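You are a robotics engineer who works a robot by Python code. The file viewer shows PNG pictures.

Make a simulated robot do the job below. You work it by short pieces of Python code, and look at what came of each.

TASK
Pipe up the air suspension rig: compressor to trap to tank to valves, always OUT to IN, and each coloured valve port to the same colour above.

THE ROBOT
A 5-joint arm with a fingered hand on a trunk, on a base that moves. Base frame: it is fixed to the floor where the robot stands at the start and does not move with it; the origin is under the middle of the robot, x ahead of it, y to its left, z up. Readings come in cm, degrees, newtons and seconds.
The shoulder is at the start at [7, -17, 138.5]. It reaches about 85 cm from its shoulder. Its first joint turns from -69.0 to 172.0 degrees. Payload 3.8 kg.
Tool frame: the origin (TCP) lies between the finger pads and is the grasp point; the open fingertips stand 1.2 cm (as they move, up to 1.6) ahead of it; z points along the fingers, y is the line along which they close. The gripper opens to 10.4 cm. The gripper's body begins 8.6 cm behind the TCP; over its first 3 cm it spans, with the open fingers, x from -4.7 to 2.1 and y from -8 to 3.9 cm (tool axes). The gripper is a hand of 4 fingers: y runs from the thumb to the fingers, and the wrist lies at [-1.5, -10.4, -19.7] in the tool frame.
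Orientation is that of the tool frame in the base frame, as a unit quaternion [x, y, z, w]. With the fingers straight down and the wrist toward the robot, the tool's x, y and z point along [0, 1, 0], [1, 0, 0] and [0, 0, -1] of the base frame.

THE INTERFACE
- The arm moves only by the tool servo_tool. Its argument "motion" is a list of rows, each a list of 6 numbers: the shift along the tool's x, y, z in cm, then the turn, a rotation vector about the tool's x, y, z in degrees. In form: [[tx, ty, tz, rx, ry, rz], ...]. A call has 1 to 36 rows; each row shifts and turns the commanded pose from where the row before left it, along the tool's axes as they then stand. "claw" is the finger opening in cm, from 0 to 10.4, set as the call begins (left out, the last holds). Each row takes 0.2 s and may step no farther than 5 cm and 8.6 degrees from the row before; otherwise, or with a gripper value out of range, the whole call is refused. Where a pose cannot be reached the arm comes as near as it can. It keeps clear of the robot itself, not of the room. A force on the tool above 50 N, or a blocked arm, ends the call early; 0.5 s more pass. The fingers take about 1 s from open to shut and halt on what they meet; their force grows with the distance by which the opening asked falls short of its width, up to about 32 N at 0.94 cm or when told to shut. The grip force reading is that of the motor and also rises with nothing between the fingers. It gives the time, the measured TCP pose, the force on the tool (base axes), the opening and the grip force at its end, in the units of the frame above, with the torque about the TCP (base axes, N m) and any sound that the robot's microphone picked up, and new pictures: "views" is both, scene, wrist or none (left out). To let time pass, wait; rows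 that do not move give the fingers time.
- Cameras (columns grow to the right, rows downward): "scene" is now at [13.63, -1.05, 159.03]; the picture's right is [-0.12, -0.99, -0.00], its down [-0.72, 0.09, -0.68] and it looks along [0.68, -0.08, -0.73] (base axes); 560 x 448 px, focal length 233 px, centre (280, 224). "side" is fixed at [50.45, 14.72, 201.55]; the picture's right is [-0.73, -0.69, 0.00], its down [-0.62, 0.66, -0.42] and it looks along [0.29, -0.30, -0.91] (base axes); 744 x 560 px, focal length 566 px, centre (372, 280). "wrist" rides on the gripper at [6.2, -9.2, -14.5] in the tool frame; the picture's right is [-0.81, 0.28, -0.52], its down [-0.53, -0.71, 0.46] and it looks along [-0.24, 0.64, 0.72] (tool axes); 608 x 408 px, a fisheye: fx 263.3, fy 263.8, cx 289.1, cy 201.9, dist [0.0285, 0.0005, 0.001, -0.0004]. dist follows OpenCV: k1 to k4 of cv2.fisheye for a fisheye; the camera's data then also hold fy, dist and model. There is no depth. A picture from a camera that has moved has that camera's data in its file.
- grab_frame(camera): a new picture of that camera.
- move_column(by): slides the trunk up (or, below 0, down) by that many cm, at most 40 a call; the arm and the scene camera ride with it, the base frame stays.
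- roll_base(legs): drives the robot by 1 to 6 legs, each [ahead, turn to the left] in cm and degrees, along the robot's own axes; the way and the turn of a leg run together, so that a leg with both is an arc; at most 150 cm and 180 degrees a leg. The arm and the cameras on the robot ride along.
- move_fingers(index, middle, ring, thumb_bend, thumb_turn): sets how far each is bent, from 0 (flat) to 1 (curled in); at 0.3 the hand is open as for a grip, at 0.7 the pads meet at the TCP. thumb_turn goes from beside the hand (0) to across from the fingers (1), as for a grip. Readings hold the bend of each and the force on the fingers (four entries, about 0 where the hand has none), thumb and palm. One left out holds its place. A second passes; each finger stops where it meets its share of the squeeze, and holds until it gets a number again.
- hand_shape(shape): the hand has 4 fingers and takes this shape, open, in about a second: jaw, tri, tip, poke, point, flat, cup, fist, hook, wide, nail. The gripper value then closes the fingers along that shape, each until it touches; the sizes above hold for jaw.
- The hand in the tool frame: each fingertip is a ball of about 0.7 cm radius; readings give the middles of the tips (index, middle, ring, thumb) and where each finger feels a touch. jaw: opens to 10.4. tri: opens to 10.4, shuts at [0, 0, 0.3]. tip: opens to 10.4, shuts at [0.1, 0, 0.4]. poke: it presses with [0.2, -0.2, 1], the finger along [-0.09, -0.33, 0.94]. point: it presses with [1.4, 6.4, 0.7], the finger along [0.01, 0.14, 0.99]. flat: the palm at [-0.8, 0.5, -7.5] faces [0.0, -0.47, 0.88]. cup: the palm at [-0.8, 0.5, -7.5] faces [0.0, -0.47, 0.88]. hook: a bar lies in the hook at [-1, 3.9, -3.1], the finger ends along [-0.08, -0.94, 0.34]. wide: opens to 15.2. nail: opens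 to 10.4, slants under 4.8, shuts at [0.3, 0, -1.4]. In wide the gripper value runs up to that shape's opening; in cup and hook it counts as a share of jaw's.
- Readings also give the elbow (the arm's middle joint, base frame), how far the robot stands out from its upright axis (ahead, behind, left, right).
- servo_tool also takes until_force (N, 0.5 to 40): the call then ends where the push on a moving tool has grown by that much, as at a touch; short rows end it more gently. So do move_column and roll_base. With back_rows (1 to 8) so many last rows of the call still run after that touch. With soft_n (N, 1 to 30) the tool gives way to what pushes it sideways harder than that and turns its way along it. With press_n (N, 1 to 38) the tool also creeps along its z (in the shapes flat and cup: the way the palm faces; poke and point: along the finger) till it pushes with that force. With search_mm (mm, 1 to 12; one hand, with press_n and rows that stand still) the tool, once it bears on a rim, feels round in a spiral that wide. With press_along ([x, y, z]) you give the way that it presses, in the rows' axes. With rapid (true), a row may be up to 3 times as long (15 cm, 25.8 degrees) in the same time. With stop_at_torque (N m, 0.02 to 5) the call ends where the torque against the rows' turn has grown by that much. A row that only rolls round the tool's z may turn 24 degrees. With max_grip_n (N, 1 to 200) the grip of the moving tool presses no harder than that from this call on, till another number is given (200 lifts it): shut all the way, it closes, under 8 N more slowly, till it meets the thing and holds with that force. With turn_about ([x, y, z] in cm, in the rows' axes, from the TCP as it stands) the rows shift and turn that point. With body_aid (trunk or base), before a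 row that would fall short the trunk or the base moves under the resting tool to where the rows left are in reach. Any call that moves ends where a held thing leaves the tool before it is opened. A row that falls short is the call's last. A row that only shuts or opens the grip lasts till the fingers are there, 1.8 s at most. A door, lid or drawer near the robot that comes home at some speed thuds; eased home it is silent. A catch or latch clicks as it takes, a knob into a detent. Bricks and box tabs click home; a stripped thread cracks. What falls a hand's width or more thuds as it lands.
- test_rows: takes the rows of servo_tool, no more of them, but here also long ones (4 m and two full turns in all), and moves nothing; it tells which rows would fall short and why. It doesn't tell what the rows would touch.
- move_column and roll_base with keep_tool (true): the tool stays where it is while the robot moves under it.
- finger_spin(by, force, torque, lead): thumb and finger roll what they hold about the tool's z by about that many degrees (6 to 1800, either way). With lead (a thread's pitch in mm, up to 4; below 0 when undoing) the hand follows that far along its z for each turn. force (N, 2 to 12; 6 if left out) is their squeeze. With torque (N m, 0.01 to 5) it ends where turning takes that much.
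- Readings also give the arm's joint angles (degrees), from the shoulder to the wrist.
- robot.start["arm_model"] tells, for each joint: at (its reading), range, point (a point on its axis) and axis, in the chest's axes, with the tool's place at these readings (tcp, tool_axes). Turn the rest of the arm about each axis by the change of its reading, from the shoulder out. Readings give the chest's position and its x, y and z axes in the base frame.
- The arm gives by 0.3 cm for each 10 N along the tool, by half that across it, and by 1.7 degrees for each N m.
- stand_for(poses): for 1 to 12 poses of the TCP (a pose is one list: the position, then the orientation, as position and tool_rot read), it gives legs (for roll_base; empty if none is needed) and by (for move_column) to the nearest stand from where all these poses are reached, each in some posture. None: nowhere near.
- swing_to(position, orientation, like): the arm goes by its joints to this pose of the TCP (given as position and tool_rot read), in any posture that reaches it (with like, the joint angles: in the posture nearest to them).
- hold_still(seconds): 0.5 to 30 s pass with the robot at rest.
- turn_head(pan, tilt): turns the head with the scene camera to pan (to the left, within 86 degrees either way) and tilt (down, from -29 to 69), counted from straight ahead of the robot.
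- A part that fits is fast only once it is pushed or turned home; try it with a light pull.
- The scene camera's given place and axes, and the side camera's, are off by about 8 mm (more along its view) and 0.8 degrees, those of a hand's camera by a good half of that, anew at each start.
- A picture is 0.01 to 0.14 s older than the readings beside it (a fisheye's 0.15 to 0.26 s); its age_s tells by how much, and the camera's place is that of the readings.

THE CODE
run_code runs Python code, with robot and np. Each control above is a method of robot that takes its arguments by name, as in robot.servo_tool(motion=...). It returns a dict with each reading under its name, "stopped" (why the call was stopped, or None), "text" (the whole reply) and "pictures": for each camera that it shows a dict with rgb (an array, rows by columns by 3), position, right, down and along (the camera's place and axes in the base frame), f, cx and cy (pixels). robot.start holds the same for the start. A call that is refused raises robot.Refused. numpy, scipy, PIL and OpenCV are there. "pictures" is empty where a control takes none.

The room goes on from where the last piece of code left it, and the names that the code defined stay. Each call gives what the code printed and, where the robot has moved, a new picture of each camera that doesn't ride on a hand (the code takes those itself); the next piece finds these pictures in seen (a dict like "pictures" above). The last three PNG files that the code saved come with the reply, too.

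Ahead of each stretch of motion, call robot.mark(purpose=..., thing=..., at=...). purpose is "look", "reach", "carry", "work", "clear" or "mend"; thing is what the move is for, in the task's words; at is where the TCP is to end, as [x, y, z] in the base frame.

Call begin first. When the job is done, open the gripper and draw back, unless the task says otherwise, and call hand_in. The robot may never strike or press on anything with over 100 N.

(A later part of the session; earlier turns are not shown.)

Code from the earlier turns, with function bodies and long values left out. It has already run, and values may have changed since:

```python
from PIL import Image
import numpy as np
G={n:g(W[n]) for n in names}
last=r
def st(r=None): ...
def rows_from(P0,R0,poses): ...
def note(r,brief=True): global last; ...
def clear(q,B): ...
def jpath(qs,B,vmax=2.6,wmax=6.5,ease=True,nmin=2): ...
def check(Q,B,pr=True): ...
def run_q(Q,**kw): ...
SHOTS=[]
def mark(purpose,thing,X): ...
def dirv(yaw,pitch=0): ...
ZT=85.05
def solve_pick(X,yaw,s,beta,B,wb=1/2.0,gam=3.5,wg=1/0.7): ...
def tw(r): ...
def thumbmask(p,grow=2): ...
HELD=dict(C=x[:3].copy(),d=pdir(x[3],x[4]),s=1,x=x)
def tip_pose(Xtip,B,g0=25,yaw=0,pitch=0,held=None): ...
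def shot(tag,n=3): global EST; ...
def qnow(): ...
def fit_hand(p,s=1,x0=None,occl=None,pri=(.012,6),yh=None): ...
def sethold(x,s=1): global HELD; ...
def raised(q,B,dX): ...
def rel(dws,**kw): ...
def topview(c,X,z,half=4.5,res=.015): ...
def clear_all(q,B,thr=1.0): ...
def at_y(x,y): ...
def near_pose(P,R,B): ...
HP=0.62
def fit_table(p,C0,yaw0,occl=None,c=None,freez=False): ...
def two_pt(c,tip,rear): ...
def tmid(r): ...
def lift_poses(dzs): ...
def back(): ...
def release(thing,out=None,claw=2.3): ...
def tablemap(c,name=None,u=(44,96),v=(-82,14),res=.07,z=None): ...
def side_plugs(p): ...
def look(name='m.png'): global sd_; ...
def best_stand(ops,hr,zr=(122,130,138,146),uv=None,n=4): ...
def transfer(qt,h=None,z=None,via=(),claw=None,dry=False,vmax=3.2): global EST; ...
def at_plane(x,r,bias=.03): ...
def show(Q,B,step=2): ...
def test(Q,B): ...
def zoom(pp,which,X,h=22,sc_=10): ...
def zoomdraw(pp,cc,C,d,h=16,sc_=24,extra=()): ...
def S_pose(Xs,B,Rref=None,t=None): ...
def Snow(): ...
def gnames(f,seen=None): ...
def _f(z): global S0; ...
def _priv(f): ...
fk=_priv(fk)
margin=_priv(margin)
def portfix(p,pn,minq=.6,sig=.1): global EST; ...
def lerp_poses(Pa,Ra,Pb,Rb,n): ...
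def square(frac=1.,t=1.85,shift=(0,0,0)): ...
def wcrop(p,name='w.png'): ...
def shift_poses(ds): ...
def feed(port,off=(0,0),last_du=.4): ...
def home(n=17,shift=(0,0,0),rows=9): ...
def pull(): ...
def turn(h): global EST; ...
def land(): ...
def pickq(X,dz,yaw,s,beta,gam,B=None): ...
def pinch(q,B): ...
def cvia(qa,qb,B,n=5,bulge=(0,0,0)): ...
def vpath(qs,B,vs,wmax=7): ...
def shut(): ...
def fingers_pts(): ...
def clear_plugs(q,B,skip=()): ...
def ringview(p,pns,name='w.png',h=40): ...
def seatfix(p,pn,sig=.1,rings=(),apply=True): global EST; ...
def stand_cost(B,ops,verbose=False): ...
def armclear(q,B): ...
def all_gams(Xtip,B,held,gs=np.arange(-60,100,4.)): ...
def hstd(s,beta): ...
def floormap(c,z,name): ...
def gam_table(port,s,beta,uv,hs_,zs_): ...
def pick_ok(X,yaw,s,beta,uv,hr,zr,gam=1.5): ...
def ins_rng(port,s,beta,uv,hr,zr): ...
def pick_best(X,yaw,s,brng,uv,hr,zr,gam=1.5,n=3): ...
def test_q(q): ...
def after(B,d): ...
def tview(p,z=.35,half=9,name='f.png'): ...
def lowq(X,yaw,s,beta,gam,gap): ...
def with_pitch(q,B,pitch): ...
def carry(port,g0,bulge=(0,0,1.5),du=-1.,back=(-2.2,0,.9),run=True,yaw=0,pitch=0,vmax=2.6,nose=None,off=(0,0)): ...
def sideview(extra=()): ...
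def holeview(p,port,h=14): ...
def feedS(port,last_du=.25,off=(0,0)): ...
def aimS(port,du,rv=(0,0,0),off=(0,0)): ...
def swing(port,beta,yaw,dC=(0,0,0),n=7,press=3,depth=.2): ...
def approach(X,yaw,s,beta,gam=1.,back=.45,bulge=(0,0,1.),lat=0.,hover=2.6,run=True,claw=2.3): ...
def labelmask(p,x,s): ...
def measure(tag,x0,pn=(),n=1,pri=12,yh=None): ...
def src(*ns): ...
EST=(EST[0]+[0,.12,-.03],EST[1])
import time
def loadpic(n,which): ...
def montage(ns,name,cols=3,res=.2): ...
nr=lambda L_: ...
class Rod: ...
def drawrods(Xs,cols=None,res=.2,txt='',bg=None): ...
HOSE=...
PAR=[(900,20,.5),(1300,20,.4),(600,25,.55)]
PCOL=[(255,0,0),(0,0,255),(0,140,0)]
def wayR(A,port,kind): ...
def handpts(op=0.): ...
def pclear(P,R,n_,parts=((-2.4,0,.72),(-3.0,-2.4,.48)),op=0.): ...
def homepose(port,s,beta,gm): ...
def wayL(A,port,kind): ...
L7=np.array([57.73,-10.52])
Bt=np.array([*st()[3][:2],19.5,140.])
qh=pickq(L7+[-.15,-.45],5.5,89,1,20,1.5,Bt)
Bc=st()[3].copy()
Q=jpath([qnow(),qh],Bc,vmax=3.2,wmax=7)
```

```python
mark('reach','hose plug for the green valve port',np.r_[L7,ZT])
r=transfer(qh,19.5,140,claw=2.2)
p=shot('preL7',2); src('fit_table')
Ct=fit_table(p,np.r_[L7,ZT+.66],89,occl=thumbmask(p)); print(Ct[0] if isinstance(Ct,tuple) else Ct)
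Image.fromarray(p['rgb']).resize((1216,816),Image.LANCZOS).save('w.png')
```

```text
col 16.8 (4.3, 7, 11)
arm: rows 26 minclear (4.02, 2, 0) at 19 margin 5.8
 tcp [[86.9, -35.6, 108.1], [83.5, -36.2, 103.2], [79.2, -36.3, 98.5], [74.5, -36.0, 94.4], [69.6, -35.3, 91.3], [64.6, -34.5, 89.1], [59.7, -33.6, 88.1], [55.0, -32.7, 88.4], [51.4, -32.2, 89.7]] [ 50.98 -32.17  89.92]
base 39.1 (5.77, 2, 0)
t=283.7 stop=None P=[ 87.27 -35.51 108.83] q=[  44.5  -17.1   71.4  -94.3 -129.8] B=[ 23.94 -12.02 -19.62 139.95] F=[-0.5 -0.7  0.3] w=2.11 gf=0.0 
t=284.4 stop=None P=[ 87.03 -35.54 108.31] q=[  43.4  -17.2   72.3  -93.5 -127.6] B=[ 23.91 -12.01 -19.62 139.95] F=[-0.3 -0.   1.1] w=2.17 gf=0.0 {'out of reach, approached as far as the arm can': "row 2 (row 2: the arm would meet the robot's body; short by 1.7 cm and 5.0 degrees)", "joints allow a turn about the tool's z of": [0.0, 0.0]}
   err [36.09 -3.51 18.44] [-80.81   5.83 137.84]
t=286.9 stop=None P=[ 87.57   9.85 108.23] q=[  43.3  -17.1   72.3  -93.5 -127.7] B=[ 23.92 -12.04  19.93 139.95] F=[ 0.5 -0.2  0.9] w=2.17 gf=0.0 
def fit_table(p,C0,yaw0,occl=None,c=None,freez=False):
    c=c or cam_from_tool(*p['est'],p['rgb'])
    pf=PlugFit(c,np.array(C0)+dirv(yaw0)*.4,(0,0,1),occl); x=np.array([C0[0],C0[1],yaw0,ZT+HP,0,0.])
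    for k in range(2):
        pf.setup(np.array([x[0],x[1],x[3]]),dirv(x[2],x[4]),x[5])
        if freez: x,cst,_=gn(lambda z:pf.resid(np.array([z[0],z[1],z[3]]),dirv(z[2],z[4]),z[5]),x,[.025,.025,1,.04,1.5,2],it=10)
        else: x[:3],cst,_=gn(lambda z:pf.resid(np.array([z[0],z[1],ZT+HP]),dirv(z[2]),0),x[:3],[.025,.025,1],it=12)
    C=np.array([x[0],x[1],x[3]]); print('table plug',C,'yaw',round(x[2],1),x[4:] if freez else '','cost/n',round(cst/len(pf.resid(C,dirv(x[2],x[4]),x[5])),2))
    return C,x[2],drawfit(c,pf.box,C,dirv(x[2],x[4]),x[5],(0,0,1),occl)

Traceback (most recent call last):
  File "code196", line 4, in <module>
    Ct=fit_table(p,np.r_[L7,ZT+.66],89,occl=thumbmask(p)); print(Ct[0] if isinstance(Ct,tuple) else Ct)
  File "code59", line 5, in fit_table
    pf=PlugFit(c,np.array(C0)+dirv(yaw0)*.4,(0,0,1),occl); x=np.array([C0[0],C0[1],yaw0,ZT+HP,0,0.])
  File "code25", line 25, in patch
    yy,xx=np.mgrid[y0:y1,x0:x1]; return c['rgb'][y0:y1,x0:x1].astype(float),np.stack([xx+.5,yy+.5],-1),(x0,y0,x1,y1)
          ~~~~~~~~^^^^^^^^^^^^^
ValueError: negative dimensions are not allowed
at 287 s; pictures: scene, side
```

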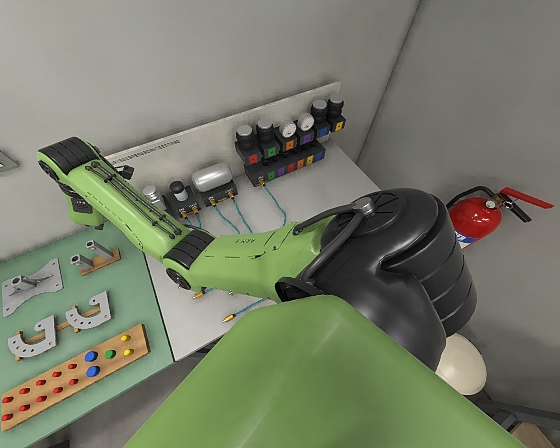

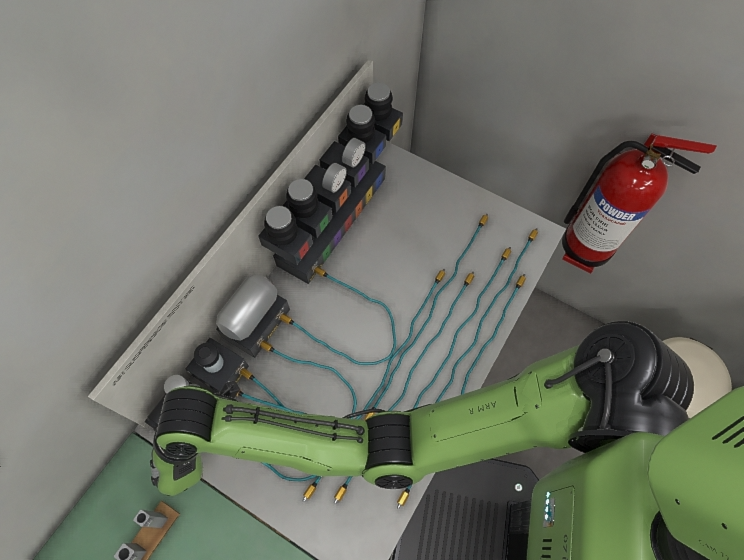

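```python
def short(r): return any('out of reach' in k for k in r)
def reach_ok(Q,B,pr=True):
    rows=rows_from(EST[0],EST[1],[fk(q,B)[:2] for q in Q]); t=robot.test_rows(motion=rows)['text']; ok=t.startswith('every row')
    if pr and not ok: print('   TEST',t[:500])
    return ok
def transfer(qt,h=None,z=None,via=(),claw=None,dry=False,vmax=3.2,order=None):
    """arm to joint vector qt, base to heading h, trunk to z, in a safe order"""
    global EST
    B=st()[3]; q=qnow(); h=B[2] if h is None else h; z=B[3] if z is None else z
    dh=h-B[2]; dz=z-B[3]; do_h=abs(dh)>1.2; do_z=abs(dz)>1.5
    order=order or (['arm','base','col'] if dz<-1.5 else ['col','arm','base'] if dz>1.5 else ['arm','base'])
    Bc=B.copy(); qc=q; plan=[]
    for s_ in order:
        if s_=='arm':
            Q=jpath([qc]+list(via)+[qt],Bc,vmax=vmax,wmax=7); print('arm:',end=' '); m=check(Q,Bc); qc=qt; plan.append(('arm',Q,m if reach_ok(Q,B) else -1))
        elif s_=='base' and do_h:
            m=min(clear(qc,Bc+[0,0,dh*t,0]) for t in np.linspace(0,1,12)); print('base',round(dh,1),m); Bc=Bc+[0,0,dh,0]; plan.append(('base',dh,m[0]))
        elif s_=='col' and do_z:
            m=min(clear(qc,Bc+[0,0,0,dz*t]) for t in np.linspace(0,1,8)); print('col',round(dz,1),m); Bc=Bc+[0,0,0,dz]; plan.append(('col',dz,m[0]))
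    if dry: return
    assert min(p[2] for p in plan)>0.5
    for kind,a,_ in plan:
        if kind=='arm':
            r=run_q(a,**({} if claw is None else {'claw':claw}))
        elif kind=='base': r=note(robot.roll_base(legs=[[0,float(a)]])); EST=st()[:2]
        else: r=note(robot.move_column(by=float(a))); EST=st()[:2]
        assert not r['stopped'] and not short(r),'stopped or short'
    return r
B=st()[3]; q0=qnow(); print(q0,B)
for be in (20,24):
    qs=[pickq(L7+[-.15,-.45],dz,89,1,be,1.5) for dz in (3.,.15)]
    for q1 in (-10,-6):
        qa=q0+(qs[0]-q0)*.15; qa[1]=q1; qb=q0+(qs[0]-q0)*.6; qb[1]=q1+2
        Q=jpath([q0,qa,qb]+qs,B,vmax=3.2,wmax=7); check(Q,B); print(reach_ok(Q,B))
```

```text
[  43.51  -17.06   72.15  -93.57 -127.62] [ 23.92 -12.04  19.93 139.95]
   pickq [ 57.6 -11. ] 3.0 True [-0.4 -0.  -0.2] [-32.  -7. 120. -48.  22.]
   pickq [ 57.6 -11. ] 0.15 True [-0.5 -0.  -0.3] [-31.  -7. 114. -43.  23.]
rows 27 minclear (0.42, 2, 0) at 26 margin 6.7
 tcp [[87.6, 8.9, 107.4], [87.4, 2.3, 102.0], [85.1, -2.7, 96.2], [80.8, -4.9, 91.2], [75.4, -5.7, 88.1], [69.9, -6.6, 87.3], [64.6, -8.0, 88.5], [60.1, -9.6, 90.5], [57.5, -10.6, 87.4]] [ 57.55 -10.65  84.57]
   TEST would fall short: row 21, 22, 23, 24, 25 (row 21: the arm would meet the robot's body; short by 1.2 cm and 5.0 degrees; no clear posture reaches the last pose from here; it does with the base -10.0 cm ahead and 0.0 to the left; with body_aid the robot looks for a place from which the rows are in reach)
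fingertips at the last pose, as now bent (base frame): [[60.4, 1.6, 85.8], [58.6, -1.0, 88.6], [58.6, -2.8, 88.8], [56.8, 0.8, 86.0]]
False
rows 28 minclear (0.42, 2, 0) at 27 margin 6.8
 tcp [[87.8, 8.8, 107.6], [89.0, -1.4, 101.6], [85.5, -8.6, 94.1], [78.4, -10.0, 88.5], [70.3, -9.7, 87.0], [63.0, -10.0, 89.2], [57.8, -10.7, 90.2]] [ 57.55 -10.65  84.57]
   TEST would fall short: row 22, 23, 24, 25, 26, 27 (row 22: the arm would meet the robot's body; short by 1.6 cm and 6.0 degrees; no clear posture reaches the last pose from here; it does with the base -10.0 cm ahead and 0.0 to the left; with body_aid the robot looks for a place from which the rows are in reach)
fingertips at the last pose, as now bent (base frame): [[60.4, 1.6, 85.8], [58.6, -1.0, 88.6], [58.6, -2.8, 88.8], [56.8, 0.8, 86.0]]
False
   pickq [ 57.6 -11. ] 3.0 True [-3.3 -0.1 -1.7] [-33.  -7. 120. -46.  26.]
   pickq [ 57.6 -11. ] 0.15 True [-3.4 -0.1 -1.8] [-32.  -7. 113. -41.  27.]
rows 28 minclear (0.42, 2, 0) at 27 margin 6.7
 tcp [[87.6, 9.0, 107.5], [87.0, 0.6, 100.3], [82.8, -4.2, 93.0], [76.3, -5.5, 88.2], [69.1, -6.6, 87.1], [62.6, -8.5, 89.3], [57.8, -10.5, 90.1]] [ 57.57 -10.59  84.59]
   TEST would fall short: row 22, 23, 24, 25, 26, 27 (row 22: the arm would meet the robot's body; short by 1.7 cm and 7.0 degrees; no clear posture reaches the last pose from here; with body_aid the robot looks for a place from which the rows are in reach)
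fingertips at the last pose, as now bent (base frame): [[60.4, 1.5, 85.8], [58.5, -1.1, 88.5], [58.4, -3.0, 88.7], [56.8, 0.9, 86.0]]
False
rows 29 minclear (0.42, 2, 0) at 28 margin 6.8
 tcp [[87.8, 8.9, 107.6], [89.0, -1.2, 101.7], [85.9, -8.4, 94.3], [79.2, -9.9, 88.6], [71.4, -9.6, 86.7], [64.2, -9.7, 88.6], [58.7, -10.5, 91.1], [57.6, -10.6, 84.6]] [ 57.57 -10.59  84.59]
   TEST would fall short: row 22, 23, 24, 25, 26, 27 (row 22: the arm would meet the robot's body; short by 0.7 cm and 3.0 degrees; no clear posture reaches the last pose from here; with body_aid the robot looks for a place from which the rows are in reach)
fingertips at the last pose, as now bent (base frame): [[60.4, 1.5, 85.8], [58.5, -1.2, 88.6], [58.4, -3.0, 88.7], [56.8, 0.9, 86.0]]
False
at 287 s; pictures: scene, side
```

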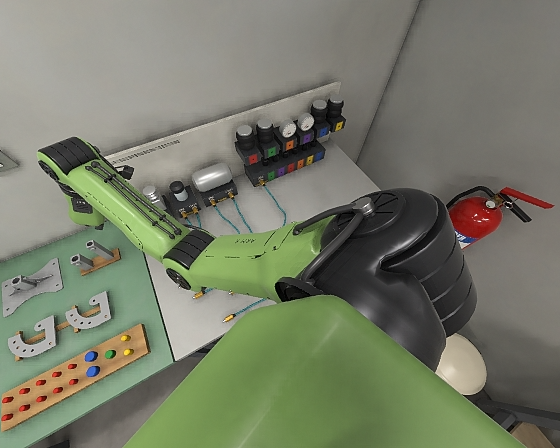

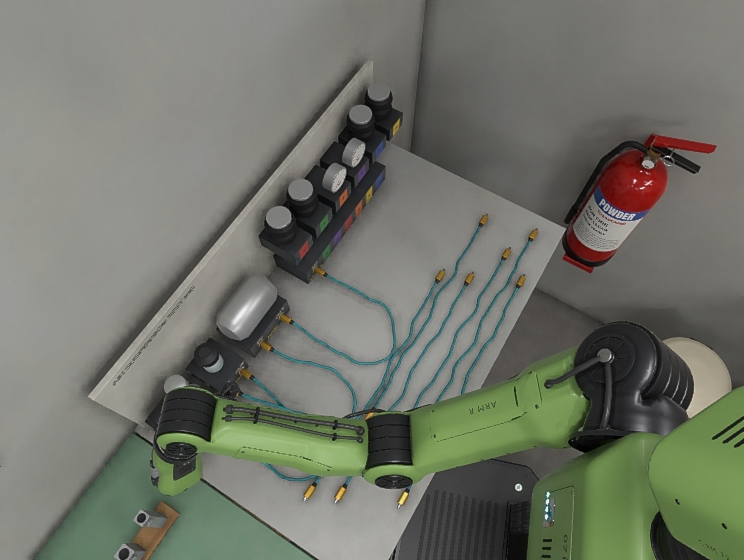

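```python
import re
def q1min(a,c,q3=-50,q4=20):
    B=st()[3]; q0=qnow(); top=np.array([a,14,c,q3,q4]); mid=q0.copy(); mid[1]=max(q0[1],5)
    Q=[q0+(mid-q0)*t for t in (.33,.66,1)]+[mid+(top-mid)*t for t in np.linspace(0,1,15)[1:]]; q1s=np.arange(12,-23,-2.)
    Q+=[np.array([a,v_,c,q3,q4]) for v_ in q1s]
    t=robot.test_rows(motion=rows_from(EST[0],EST[1],[fk(q,B)[:2] for q in Q]))['text']
    if t.startswith('every'): return -23
    n=int(re.search(r'row (\d+)',t).group(1)); return (q1s[n-18]+2 if n>=18 else f'r{n}',t[t.find('('):t.find('(')+45] if 'body' not in t else '')
t0=time.time()
for a in (-45,-35,-25,-15,-5,5,15,25,35,45,55):
    print(a,[q1min(a,c) for c in (60,90,120)])
print(time.time()-t0)
```

```text
-45 [(np.float64(6.0), ''), (np.float64(0.0), ''), (np.float64(0.0), '')]
-35 [(np.float64(2.0), ''), (np.float64(0.0), ''), (np.float64(0.0), '')]
-25 [(np.float64(0.0), ''), (np.float64(0.0), ''), (np.float64(0.0), '')]
-15 [(np.float64(-10.0), ''), (np.float64(-10.0), ''), (np.float64(-10.0), '')]
-5 [(np.float64(-10.0), ''), (np.float64(-10.0), ''), (np.float64(-10.0), '')]
5 [(np.float64(-10.0), ''), (np.float64(-10.0), ''), (np.float64(-10.0), '')]
15 [(np.float64(-8.0), ''), (np.float64(-8.0), ''), (np.float64(-8.0), '')]
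25 [(np.float64(-10.0), ''), (np.float64(-10.0), ''), (np.float64(-12.0), '')]
35 [(np.float64(-14.0), ''), (np.float64(-14.0), ''), (np.float64(-14.0), '')]
45 [(np.float64(-16.0), ''), (np.float64(-16.0), ''), (np.float64(-18.0), '')]
55 [(np.float64(-18.0), ''), (np.float64(-18.0), ''), (np.float64(-20.0), '')]
18.876096725463867
at 287 s; pictures: scene, side
```

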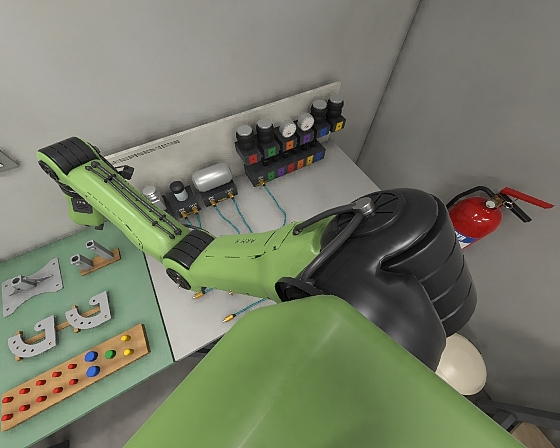

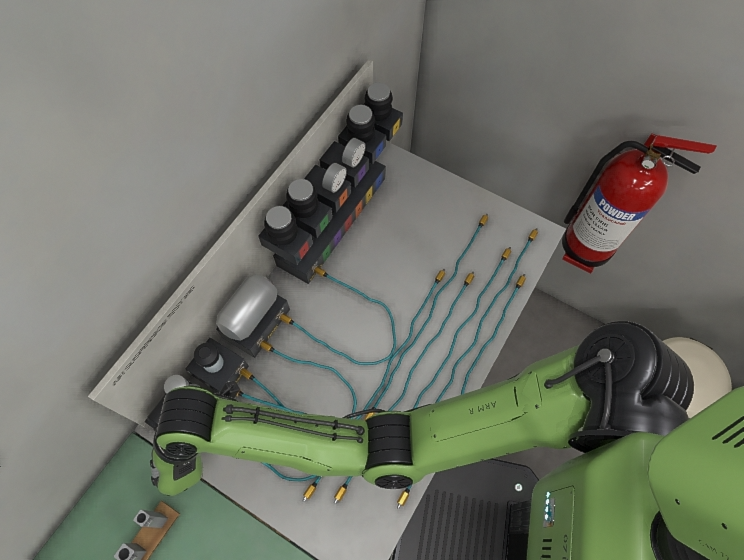

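```python
def q1lim(q): return float(np.interp(q[0],[-66,-45,-35,-24,-15,5,15,25,35,45,55],[8,2,0,-.5,-10,-10,-8,-10,-14,-16,-18]))
def body(q): return q[1]-q1lim(q)
def stand_cost(B,ops,verbose=False):
    c=0; B=np.array(B,float)
    for op in ops:
        if op[0]=='pick':
            _,X,yaw,s,beta=op; o=solve_pick(np.array([X[0],X[1],ZT+.85]),yaw,s,beta,B,gam=1.5); q=o['q']
            c+=o['cost']+(0 if o['ok'] else 100)+(max(0,q[1]-55)/15)**2
            if verbose: print('  pick',np.round(X,1),o['ok'],o['x'].round(1),q.round(0),armclear(q,B),'body',round(body(q),1))
        else:
            _,port,s,beta,glo,ghi=op; o=tip_pose(G[port]+[.3,0,0],B,(glo+ghi)/2,held=hstd(s,beta))
            if o is None: c+=100; continue
            q=o['q']; gm=o['gam']
            if verbose: print('  ins',port,round(gm,1),q.round(0),clear_all(q,B,1.5),armclear(q,B),'body',round(body(q),1))
            c+=(max(0,glo-gm,gm-ghi)/3)**2+(max(0,q[1]-55)/15)**2
        c+=(max(0,10-margin(q))/3)**2+(max(0,4-body(q))/1.5)**2+(max(0,35-q[2])/6)**2+(max(0,q[2]-128)/6)**2+(max(0,3-armclear(q,B))/1.5)**2
    return c
for nm,X_ in (('L7',L7),('L8',(54.56,-18.28)),('L9',(51.14,-5.98)),('L6',(61.87,-.29))):
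    for be in (16,24):
        bs=best_stand([('pick',X_,98 if nm=='L9' else 89,1,be)],range(15,60,4),(132,140,144,148),n=3); print(nm,be,bs); stand_cost((24,-12,bs[0][1],bs[0][2]),[('pick',X_,98 if nm=='L9' else 89,1,be)],True)
for h_ in (26,30,34):
    for z_ in (140,144,148): print(h_,z_); stand_cost((24,-12,h_,z_),[('pick',L7,89,1,20),('ins','lG',1,23,13,30)],True)
```

```text
L7 16 [(6.7, 31, 132), (6.7, 31, 140), (6.9, 31, 144)]
  pick [ 57.7 -10.5] True [6.1 0.2 2.8] [-37.   5. 133. -56.  37.] 13.8 body 4.7
L7 24 [(0.2, 31, 140), (0.3, 31, 144), (0.5, 31, 132)]
  pick [ 57.7 -10.5] True [1.2 0.  0.4] [-36.   4. 114. -36.  43.] 15.2 body 3.9
L8 16 [(0.1, 23, 140), (0.1, 23, 144), (0.1, 23, 148)]
  pick [ 54.6 -18.3] True [0.7 0.  0.3] [-41.   7. 118. -38.  36.] 17.7 body 6.1
L8 24 [(0.0, 31, 148), (0.1, 31, 144), (0.4, 27, 140)]
  pick [ 54.6 -18.3] True [0.3 0.  0.1] [-40.  11.  96. -14.  50.] 18.3 body 10.1
L9 16 [(23.8, 43, 148), (24.4, 47, 148), (25.3, 47, 144)]
  pick [51.1 -6. ] True [9.3 0.3 4.4] [-38.  -0.  98. -20.  33.] 18.4 body -0.6
L9 24 [(9.0, 47, 148), (9.7, 47, 144), (10.3, 47, 140)]
  pick [51.1 -6. ] True [6.9 0.2 2.6] [-40.   3.  96. -13.  44.] 17.8 body 1.8
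L6 16 [(18.4, 27, 148), (18.4, 31, 148), (21.3, 35, 148)]
  pick [61.9 -0.3] True [9.2 0.1 5.1] [-15.  -8.  85. -31.  21.] 15.6 body 1.6
L6 24 [(4.5, 31, 148), (5.6, 35, 148), (6.3, 27, 148)]
  pick [61.9 -0.3] True [4.7 0.1 2.2] [-17.  -5.  86. -26.  33.] 15.0 body 2.5
26 140
  pick [ 57.7 -10.5] True [1.6 0.  0.8] [-33.  -1. 114. -41.  32.] 15.5 body -1.2
  ins lG 9.6 [ 12.  34.  64. -69. 120.] [(17, 11, 0.89)] 13.6 body 42.9
26 144
  pick [ 57.7 -10.5] True [1.6 0.  0.8] [-31.  -1. 105. -34.  32.] 16.3 body -0.9
  ins lG 12.2 [ 15.  32.  52. -59. 120.] [(17, 11, 1.12)] 13.8 body 40.0
26 148
  pick [ 57.7 -10.5] True [1.6 0.  0.8] [-28.  -1.  95. -26.  32.] 16.9 body -0.6
  ins lG 15.2 [ 21.  30.  35. -47. 118.] [(17, 11, 1.34)] 13.7 body 39.0
30 140
  pick [ 57.7 -10.5] True [3.2 0.1 1.4] [-35.   3. 115. -39.  38.] 15.4 body 2.9
  ins lG 6.2 [  7.  37.  65. -70. 125.] [(17, 11, 0.59)] 13.4 body 47.0
30 144
  pick [ 57.7 -10.5] True [3.2 0.1 1.4] [-33.   2. 105. -32.  37.] 16.1 body 2.5
  ins lG 9.2 [ 10.  35.  54. -61. 124.] [(17, 11, 0.86)] 13.6 body 43.9
30 148
  pick [ 57.7 -10.5] True [3.2 0.1 1.4] [-30.   2.  95. -25.  37.] 16.8 body 2.3
  ins lG 12.4 [ 16.  32.  38. -48. 122.] [(17, 11, 1.13)] 13.6 body 40.8
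34 140
  pick [ 57.7 -10.5] True [5.3 0.2 2.1] [-37.   7. 115. -37.  44.] 15.4 body 6.7
  ins lG 2.6 [  3.  40.  66. -71. 129.] [(17, 11, 0.29)] 13.2 body 50.4
34 144
  pick [ 57.7 -10.5] True [5.3 0.2 2.1] [-35.   6. 106. -30.  43.] 16.1 body 6.0
  ins lG 6.0 [  6.  38.  55. -62. 129.] [(17, 11, 0.58)] 13.4 body 47.5
34 148
  pick [ 57.7 -10.5] True [5.2 0.2 2.1] [-32.   5.  95. -23.  42.] 16.8 body 5.2
  ins lG 9.6 [ 12.  35.  40. -50. 127.] [(17, 11, 0.9)] 13.5 body 43.6
at 287 s; pictures: none, as the robot has not moved
```

```python
Bt=np.array([*st()[3][:2],32.,st()[3][3]]); q0=qnow()
qh=pickq(L7+[-.15,-.45],4.5,89,1,26,1.5,Bt); print(body(qh))
qa=q0+(qh-q0)*.18; qa[1]=-8; qb=q0+(qh-q0)*.6; qb[1]=1; qb=raised(qb,st()[3],np.array([0,0,max(0,97-pinch(qb,st()[3])[2])])); print(qa,qb)
transfer(qh,32,None,via=[qa,qb],dry=True)
```

```text
pickq [ 57.6 -11. ] 4.5 True [0.5 0.  0.2] [-40.   7. 124. -41.  49.]
6.3621602865037215
[ 28.5   -8.    81.49 -84.17 -95.89] [ -3.45   1.19 120.05 -82.07 -21.81]
arm: rows 28 minclear (4.76, 2, 0) at 27 margin 6.6
 tcp [[87.6, 9.1, 107.4], [87.1, 0.8, 100.0], [83.6, -6.5, 96.5], [77.8, -11.1, 96.2], [71.7, -13.6, 95.7], [66.2, -15.2, 93.1], [60.2, -16.7, 89.9]] [ 57.13 -17.55  88.97]
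base 12.1 (4.76, 2, 0)
at 287 s; pictures: scene, side
```

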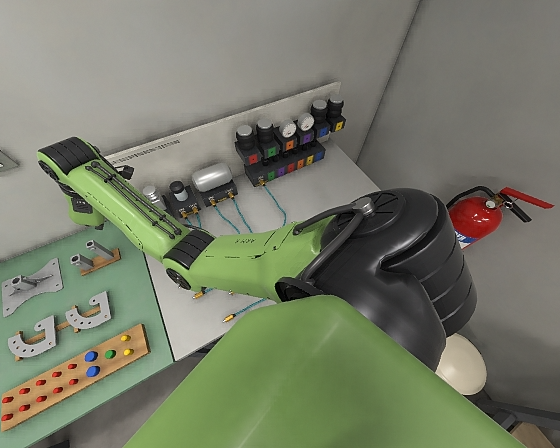

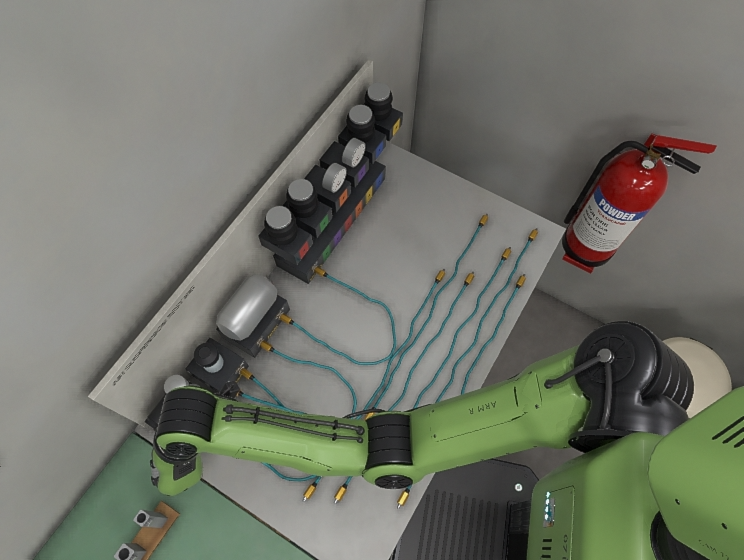

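```python
mark('reach','hose plug for the green valve port',np.r_[L7,ZT])
r=transfer(qh,32,None,via=[qa,qb],claw=2.2)
p=shot('preL7',2)
Image.fromarray(p['rgb']).resize((1216,816),Image.LANCZOS).save('w.png')
Ct,yt,img=fit_table(p,np.r_[L7,ZT+HP],89,occl=thumbmask(p)); Image.fromarray(img).save('h.png')
```

```text
arm: rows 28 minclear (4.76, 2, 0) at 27 margin 6.6
 tcp [[87.6, 9.1, 107.4], [87.1, 0.8, 100.0], [83.6, -6.5, 96.5], [77.8, -11.1, 96.2], [71.7, -13.6, 95.7], [66.2, -15.2, 93.1], [60.2, -16.7, 89.9]] [ 57.13 -17.55  88.97]
base 12.1 (4.76, 2, 0)
t=293.2 stop=None P=[ 57.11 -17.53  88.91] q=[-39.9   7.3 123.6 -40.8  48.5] B=[ 23.91 -12.01  19.9  139.95] F=[-0.5 -0.2 -0.3] w=2.17 gf=0.0 {"joints allow a turn about the tool's z of": [0.0, 0.0]}
   err [-0.02  0.02 -0.06] [ 0.03 -0.13  0.11]
t=294.6 stop=None P=[ 57.57 -10.59  88.74] q=[-39.9   7.1 123.6 -40.8  48.3] B=[ 23.9  -12.04  31.78 139.95] F=[-0.2 -0.6  0.2] w=2.17 gf=0.1 
table plug [ 57.64 -10.62  85.67] yaw 89.9  cost/n 0.38
at 295 s; pictures: scene, side, w.png, h.png
```

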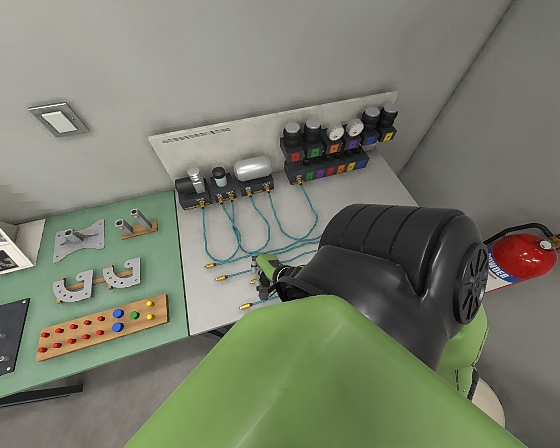

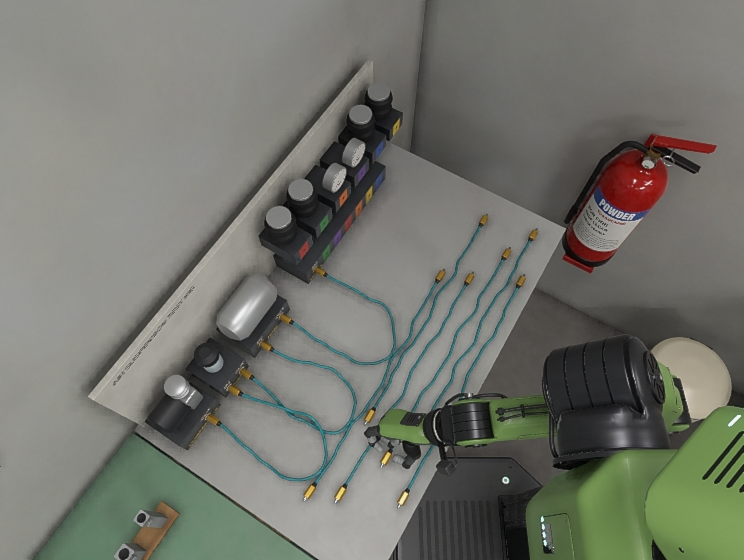

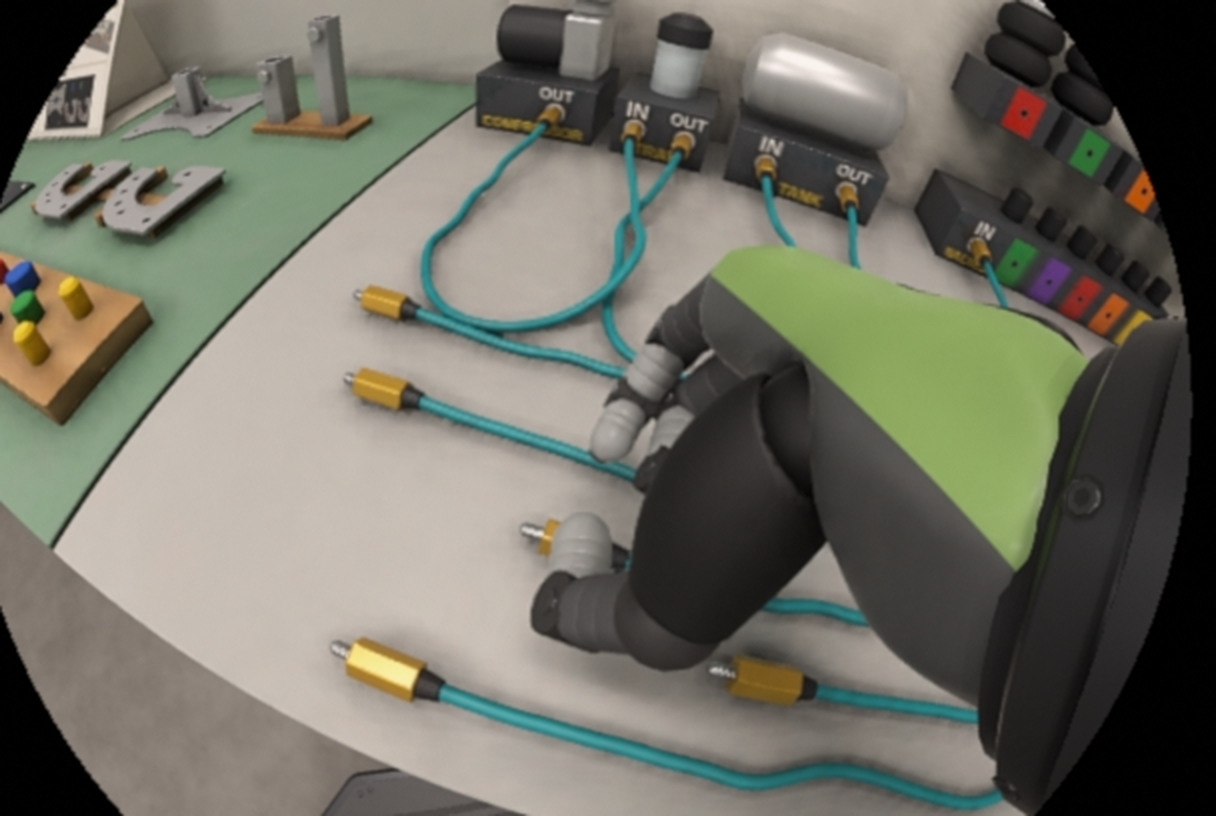

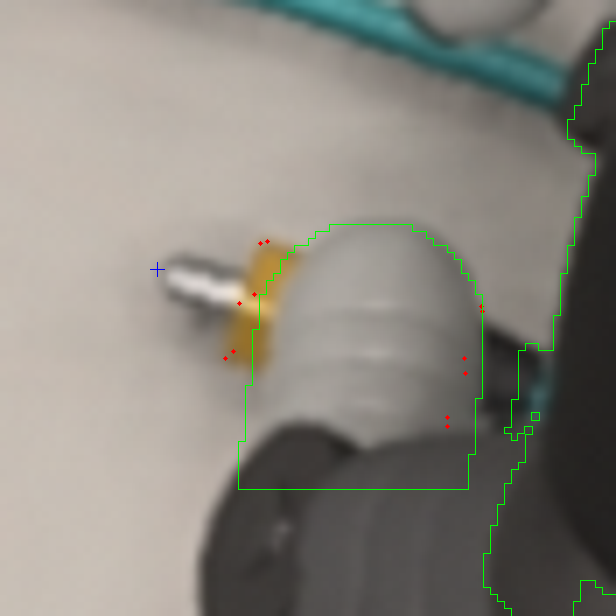

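```python
def descend(X,yaw,s,beta,gam=1.5,back=.45,lat=0.,claw=2.3,mid=1.2):
    B=st()[3]; d=dirv(yaw); n=np.array([-d[1],d[0]]); Xp=np.array(X[:2])-d[:2]*back+n*lat
    qs=[pickq(Xp,mid,yaw,s,beta,gam),pickq(Xp,.15,yaw,s,beta,gam)]
    Q=vpath([qnow()]+qs,B,[1.2,.9,.35]); m=check(Q,B); assert m>.1 and reach_ok(Q,B)
    r=run_q(Q,claw=claw); assert not short(r) and not r['stopped']; return land()
L7=np.array([57.67,-10.6])
r=descend(L7,89.5,1,26,lat=.15,claw=2.2)
p=shot('L7down',1); wcrop(p)
```

```text
pickq [ 57.5 -11. ] 1.2 True [-0.1 -0.  -0. ] [-38.   6. 117. -36.  47.]
   pickq [ 57.5 -11. ] 0.15 True [-0.1 -0.  -0. ] [-38.   6. 114. -34.  47.]
rows 5 minclear (0.41, 2, 0) at 4 margin 22.8
 tcp [[57.5, -10.6, 87.7], [57.5, -10.6, 86.7], [57.5, -10.6, 85.8], [57.5, -10.6, 85.1], [57.5, -10.6, 84.6]] [ 57.48 -10.57  84.61]
t=295.8 stop=None P=[ 57.47 -10.23  84.6 ] q=[-37.9   5.6 114.5 -33.6  46.8] B=[ 23.91 -12.    31.75 139.95] F=[ 0.3 -0.2 -0.1] w=2.17 gf=0.1 {"joints allow a turn about the tool's z of": [0.0, 0.0]}
   err [-0.01  0.34 -0.01] [ 0.11 -0.08 -0.06]
t=296.9 stop=None P=[ 57.64 -10.47  84.46] q=[-37.7   5.7 113.7 -32.9  46.9] B=[ 23.96 -12.1   31.75 139.89] F=[0.5 1.1 2.9] w=2.2 gf=0.1 {'mean force': [0.21, 0.23, 1.78], 'touch': [[-0.25, 2.15, -0.79], None, None, None], "joints allow a turn about the tool's z of": [0.0, 0.0]}
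   touch w [array([ 59.79, -11.07,  85.02]), None, None, None] balls [array([ 59.44, -10.89,  85.81]), array([ 55.74, -10.96,  85.92])] ff [0.6, 0.0, 0.1, 0.0, 0.0, 0.0]
   torque [-0.05 -0.15  0.03]
at 297 s; pictures: scene, side, w.png
```

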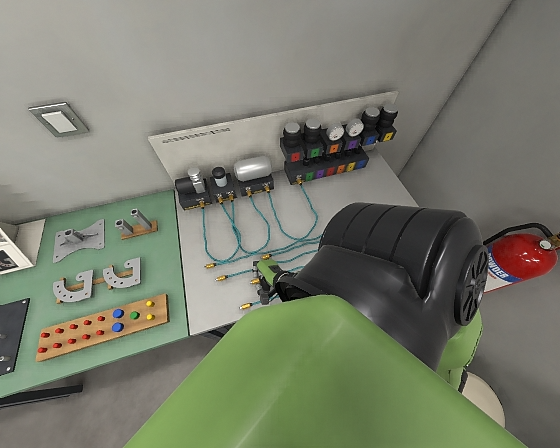

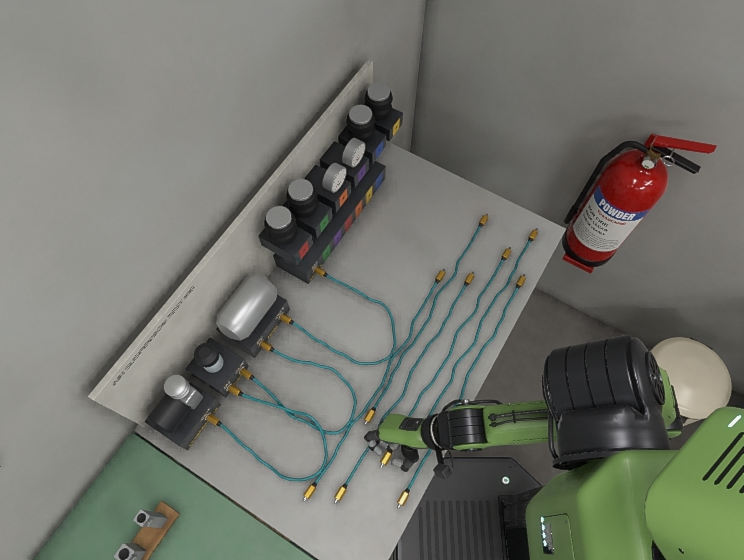

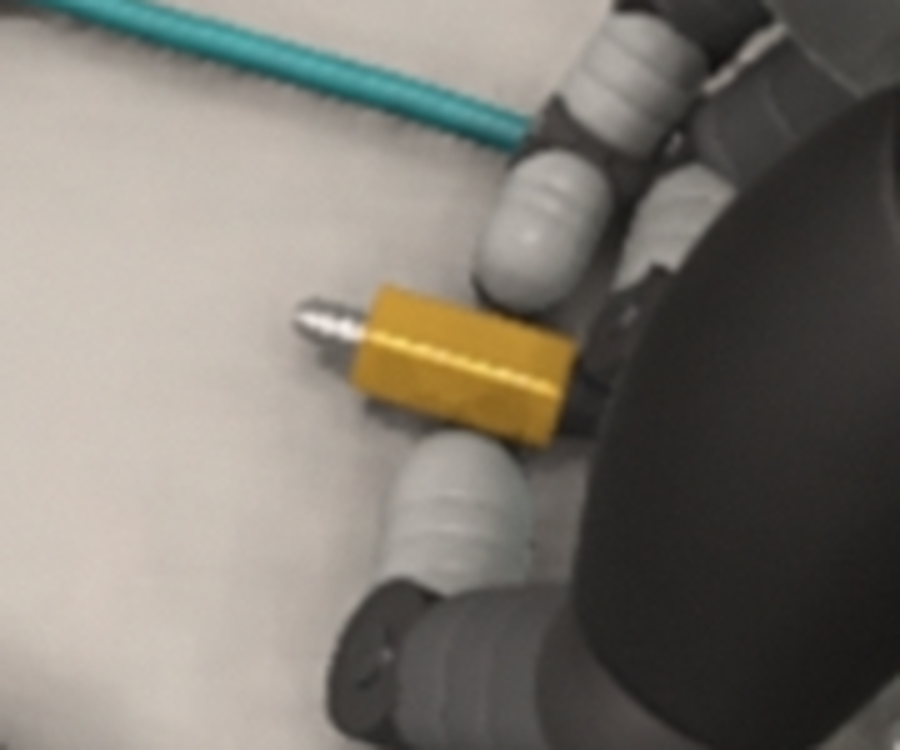

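```python
mark('carry','hose plug to the green valve port',G['lG']-[1,0,0])
r=shut()
HELD['s']=1; sethold([.5,-.12,-.8,16,1,10],1)
def rotB(X,B,dh):
    c=np.array(B[:2]); a=np.radians(dh); M=np.array([[np.cos(a),-np.sin(a)],[np.sin(a),np.cos(a)]]); return np.r_[c+M@(np.array(X[:2])-c),X[2]]
def plugway(Q,B):
    out=[]
    for q in Q:
        P,R=fk(q,B)[:2]; d=R@HELD['d']; out.append(np.r_[P+R@HELD['C'],np.degrees(np.arctan2(d[1],d[0])),np.degrees(np.arcsin(d[2]))])
    return out
B=st()[3]; q0=qnow()
for h2 in (4,10,16):
    B2=B.copy(); B2[2]=h2; o=tip_pose(G['lG']+[.9,0,0],B2,20,held=hstd(1,25)); print(h2,round(o['gam'],1),o['q'].round(0),clear_all(o['q'],B2,2),clear_plugs(o['q'],B2))
```

```text
t=299.6 stop=None P=[ 57.59 -10.51  84.49] q=[-37.8   5.7 113.9 -33.2  46.9] B=[ 24.   -12.12  31.75 139.89] F=[-0.5 -0.3  3. ] w=0.78 gf=32.6 {'mean force': [0.39, -0.23, 3.77], 'touch': [[0.38, 0.64, -1.13], None, None, [0.45, -0.75, -1.08]], "joints allow a turn about the tool's z of": [0.0, 0.0]}
   touch w [array([ 58.25, -10.68,  85.66]), None, None, array([ 56.87, -10.57,  85.68])] balls [array([ 58.62, -10.85,  85.82]), array([ 56.37, -10.93,  85.99])] ff [26.2, 0.0, 0.1, 0.1, 25.8, 0.1]
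4 26.4 [ 35.  14.  44. -59. 101.] [(1, 9, 1.47), (2, 0, 0.96), (4, 0, 1.71), (7, 0, 1.43), (9, 9, 1.19), (17, 12, 1.71)] (1.35, 'vIN', [0.2, -3.8, -2.2])
10 22.4 [ 29.  20.  51. -62. 106.] [(1, 9, 1.47), (2, 9, 1.08), (4, 0, 1.93), (7, 0, 1.62), (9, 9, 1.19), (17, 12, 1.71)] (1.09, 'vIN', [0.2, -3.8, -2.2])
16 18.2 [ 22.  25.  57. -64. 111.] [(1, 9, 1.47), (2, 9, 1.08), (7, 0, 1.82), (9, 9, 1.19), (17, 11, 1.51)] (0.81, 'vIN', [0.2, -3.8, -2.2])
at 300 s; pictures: scene, side
```

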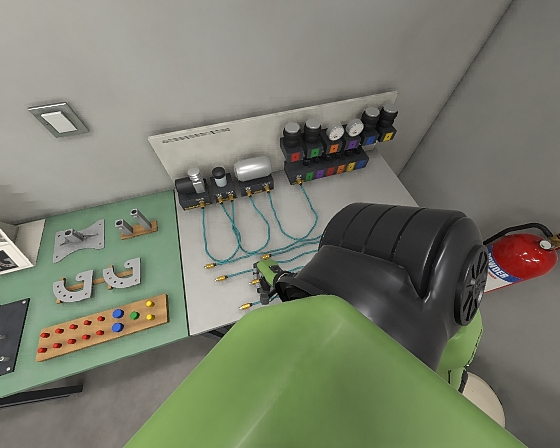

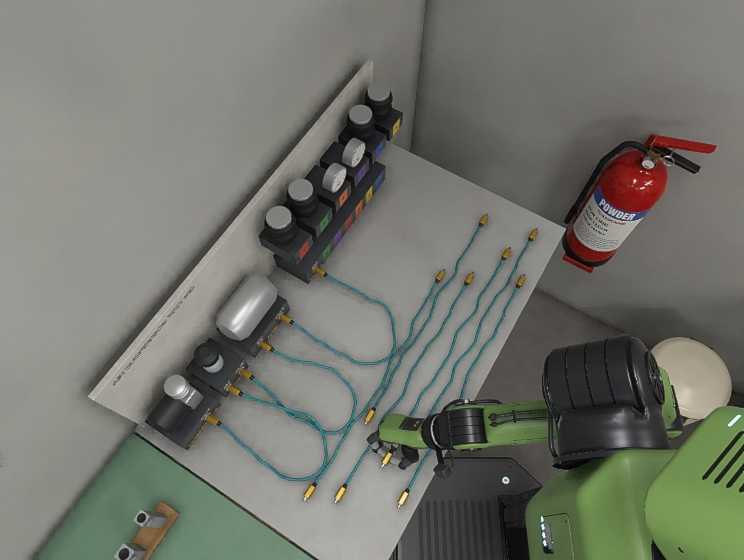

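```python
def simcarry(A,Bp,way,end=0,pars=None,rods=None,txt=''):
    way=[np.array(w) for w in way]
    for i in range(1,len(way)): way[i][3]+=360*round((way[i-1][3]-way[i][3])/360)
    rs=[(Rod(A,Bp,*pa) if rods is None else rods[k].copy()).move(end,way,ds=1.) for k,pa in enumerate(pars or PAR)]
    print('  ',txt,[(r_.end(1-end)[0].tolist(),r_.end(1-end)[1]) for r_ in rs]); return rs,drawrods([r_.X for r_ in rs]+[np.array(way)[:,:3]],PCOL+[(200,0,200)],txt=txt)
def liftpath(qins,Xm,frac,B,up=2.2):
    q0=qnow(); q1=raised(q0,B,np.array([0,0,up])); qm=q0+(qins-q0)*frac; qm=raised(qm,B,np.array(Xm)-pinch(qm,B))
    return vpath([q0,q1]+cvia(q1,qm,B,2,(0,0,2))+[qm],B,[.6,1.3,2.4,2.4,1.],wmax=6.5)
B2=B.copy(); B2[2]=13; o=tip_pose(G['lG']+[-1,0,0],B2,20,held=hstd(1,22)); ims=[]
for Xm,fr in (((68,-13,96),.3),((72,-15,98),.45),((74,-18,98),.55)):
    Q1=liftpath(o['q'],Xm,fr,B); check(Q1,B); qm=Q1[-1]
    w=plugway(Q1[1::2],B)+[plugway([qm],B+[0,0,dh,0])[0] for dh in np.linspace(0,B2[2]-B[2],4)[1:]]+plugway(cvia(qm,o['q'],B2,3,(0,0,1.5))+[o['q']],B2)+[np.r_[G['lG']-[1.2,0,0],0,0]]
    print(np.round(w[len(Q1[1::2])-1]),np.round(w[len(Q1[1::2])+2]))
    rs,im=simcarry(L7,HOSE[7][1],w,txt=str(Xm)); ims.append(im)
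Image.fromarray(np.hstack(ims)).save('a.png')
```

```text
rows 10 minclear (0.96, 2, 0) at 0 margin 13.9
 tcp [[57.5, -10.5, 85.2], [57.5, -10.5, 86.0], [57.8, -10.5, 87.2], [58.6, -10.6, 88.5], [59.8, -10.8, 89.9], [61.4, -11.3, 91.4], [63.1, -11.6, 92.9], [65.2, -12.0, 93.9], [66.8, -12.3, 94.4], [68.0, -12.5, 94.6]] [ 67.96 -12.53  94.56]
[ 68. -12.  96.  70.   8.] [ 66. -27.  96.  51.   8.]
   (68, -13, 96) [([57.1, -68.2, 85.4], -80), ([57.2, -71.7, 85.4], -89), ([57.5, -62.6, 85.4], -75)]
rows 13 minclear (0.93, 2, 0) at 0 margin 13.4
 tcp [[57.5, -10.5, 85.1], [57.5, -10.5, 86.0], [57.7, -10.5, 87.1], [58.4, -10.7, 88.3], [59.5, -11.0, 89.4], [60.9, -11.3, 90.6], [62.5, -11.9, 91.8], [64.3, -12.5, 93.1], [66.1, -12.9, 94.4], [68.0, -13.4, 95.4], [69.7, -13.9, 96.0], [71.0, -14.3, 96.4], [72.0, -14.5, 96.6]] [ 72.02 -14.54  96.55]
[ 71. -14.  97.  62.   7.] [ 69. -30.  97.  41.   7.]
   (72, -15, 98) [([57.1, -64.1, 85.4], -74), ([56.8, -70.0, 85.4], -87), ([57.5, -62.7, 85.4], -81)]
rows 14 minclear (0.95, 2, 0) at 0 margin 14.2
 tcp [[57.5, -10.5, 85.1], [57.7, -10.6, 87.1], [59.7, -11.3, 89.4], [62.8, -12.7, 91.6], [66.5, -14.5, 93.8], [70.3, -15.9, 95.8], [73.1, -17.1, 96.4]] [ 74.09 -17.56  96.54]
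[ 74. -17.  97.  52.   7.] [ 70. -33.  97.  33.   7.]
   (74, -18, 98) [([57.1, -65.4, 85.4], -75), ([56.6, -69.8, 85.4], -88), ([57.5, -63.9, 85.4], -80)]
at 300 s; pictures: a.png
```

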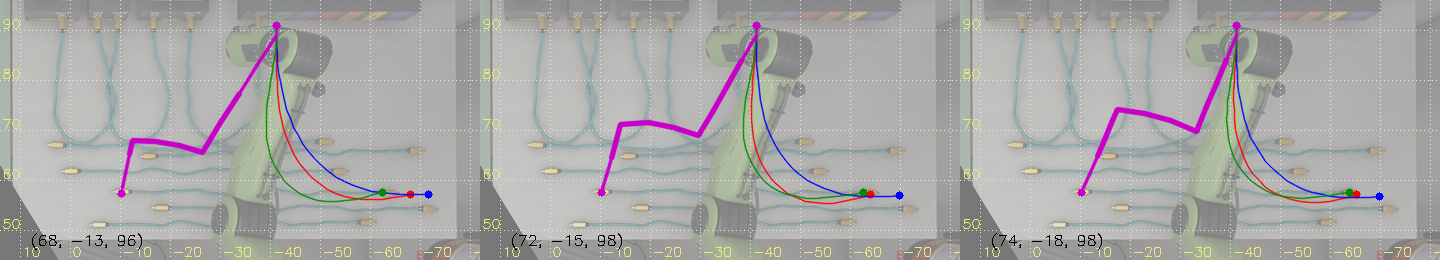

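```python
Q1=liftpath(o['q'],(72,-15,98),.45,B); assert reach_ok(Q1,B)
r=run_q(Q1); tw(r); assert not short(r) and not r['stopped'] and r['grasp_force']>20
r=turn(13)
x,img,p=measure('L7lift',[.5,-.1,-.8,16,1,10]); Image.fromarray(img).save('h.png')
look()
```

```text
t=302.7 stop=None P=[ 71.94 -14.34  96.43] q=[-17.8  24.5 127.7 -79.9  83.3] B=[ 24.17 -11.96  31.75 139.99] F=[ 0.1 -0.9  0.4] w=0.79 gf=14.0 {'touch': [[0.39, 0.62, -1.04], None, None, [0.37, -0.7, -1.2]], "joints allow a turn about the tool's z of": [0.0, 0.0]}
   err [-0.08  0.2  -0.12] [-0.16  0.01  0.15]
   touch w [array([ 72.58, -14.74,  97.45]), None, None, array([ 71.41, -14.2 ,  97.76])] balls [array([ 72.97, -14.92,  97.71]), array([ 70.89, -14.22,  98.15])] ff [11.9, 0.0, 0.0, 0.1, 10.7, 0.0]
Traceback (most recent call last):
  File "code205", line 2, in <module>
    r=run_q(Q1); tw(r); assert not short(r) and not r['stopped'] and r['grasp_force']>20
                               ^^^^^^^^^^^^^^^^^^^^^^^^^^^^^^^^^^^^^^^^^^^^^^^^^^^^^^^^^
AssertionError
at 303 s; pictures: scene, side
```

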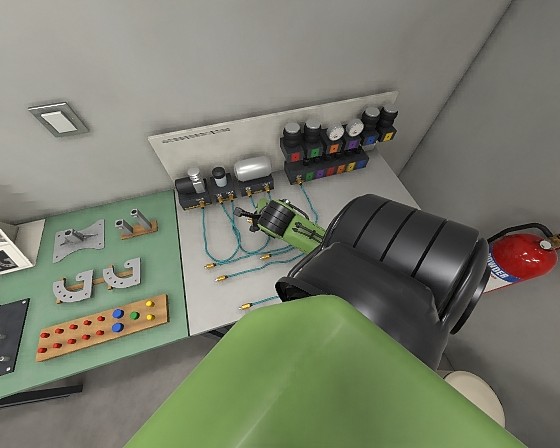

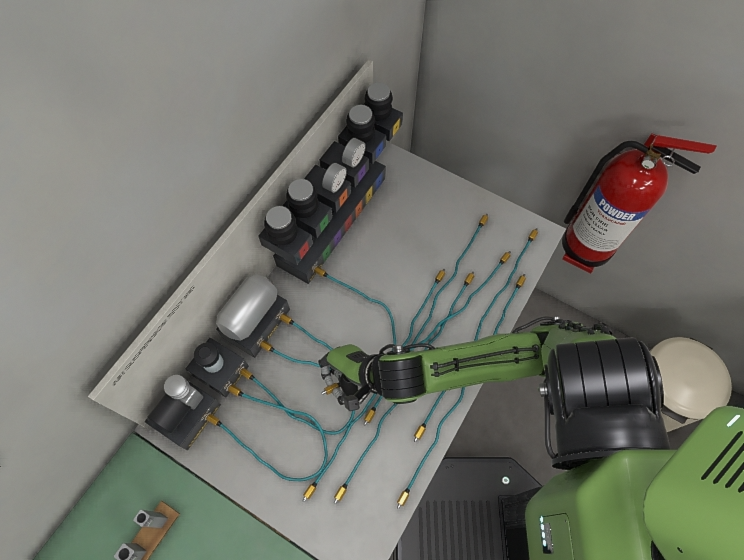

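```python
x,img,p=measure('L7lift',[.5,-.1,-.9,20,1,10]); Image.fromarray(img).save('h.png')
Image.fromarray(p['rgb']).resize((1216,816),Image.LANCZOS).save('w.png')
look(); print(last['fingertips'],last['bend'])
```

```text
L7lift C [ 0.66 -0.02 -0.91] beta,yaw,roll [ 9.4 -2.1  2.5] tip [ 2.82 -0.1  -0.55] cost/n 1.15 thumb (np.float64(294.0), np.float64(260.0))
   tip [ 73.19 -12.4   98.1 ] S [ 73.07 -12.61  98.04] dir [0.46 0.85 0.24]
[([91.48, 1.6], 2.0, 87), ([91.43, -5.5], 1.0, 88), ([74.55, -16.41], 67.0, 76), ([67.73, -50.82], 90.0, 60), ([67.05, 2.59], 86.0, 98), ([66.03, -69.1], 93.0, 52), ([64.85, -15.79], 91.0, 84), ([61.86, -0.29], 89.0, 91), ([61.79, -53.65], 91.0, 63), ([57.24, -62.78], 84.0, 56), ([54.55, -18.29], 92.0, 87), ([54.35, -71.61], 86.0, 55), ([51.63, -59.2], 91.0, 58), ([51.14, -5.96], 98.0, 46)]
[[0.54, 1.01, -1.32], [-0.89, -0.2, -5.9], [-2.53, -0.45, -6.61], [0.25, -1.2, -1.61]] [0.75, 1.0, 1.0, 0.5, 1.0]
at 303 s; pictures: h.png, w.png, m.png
```

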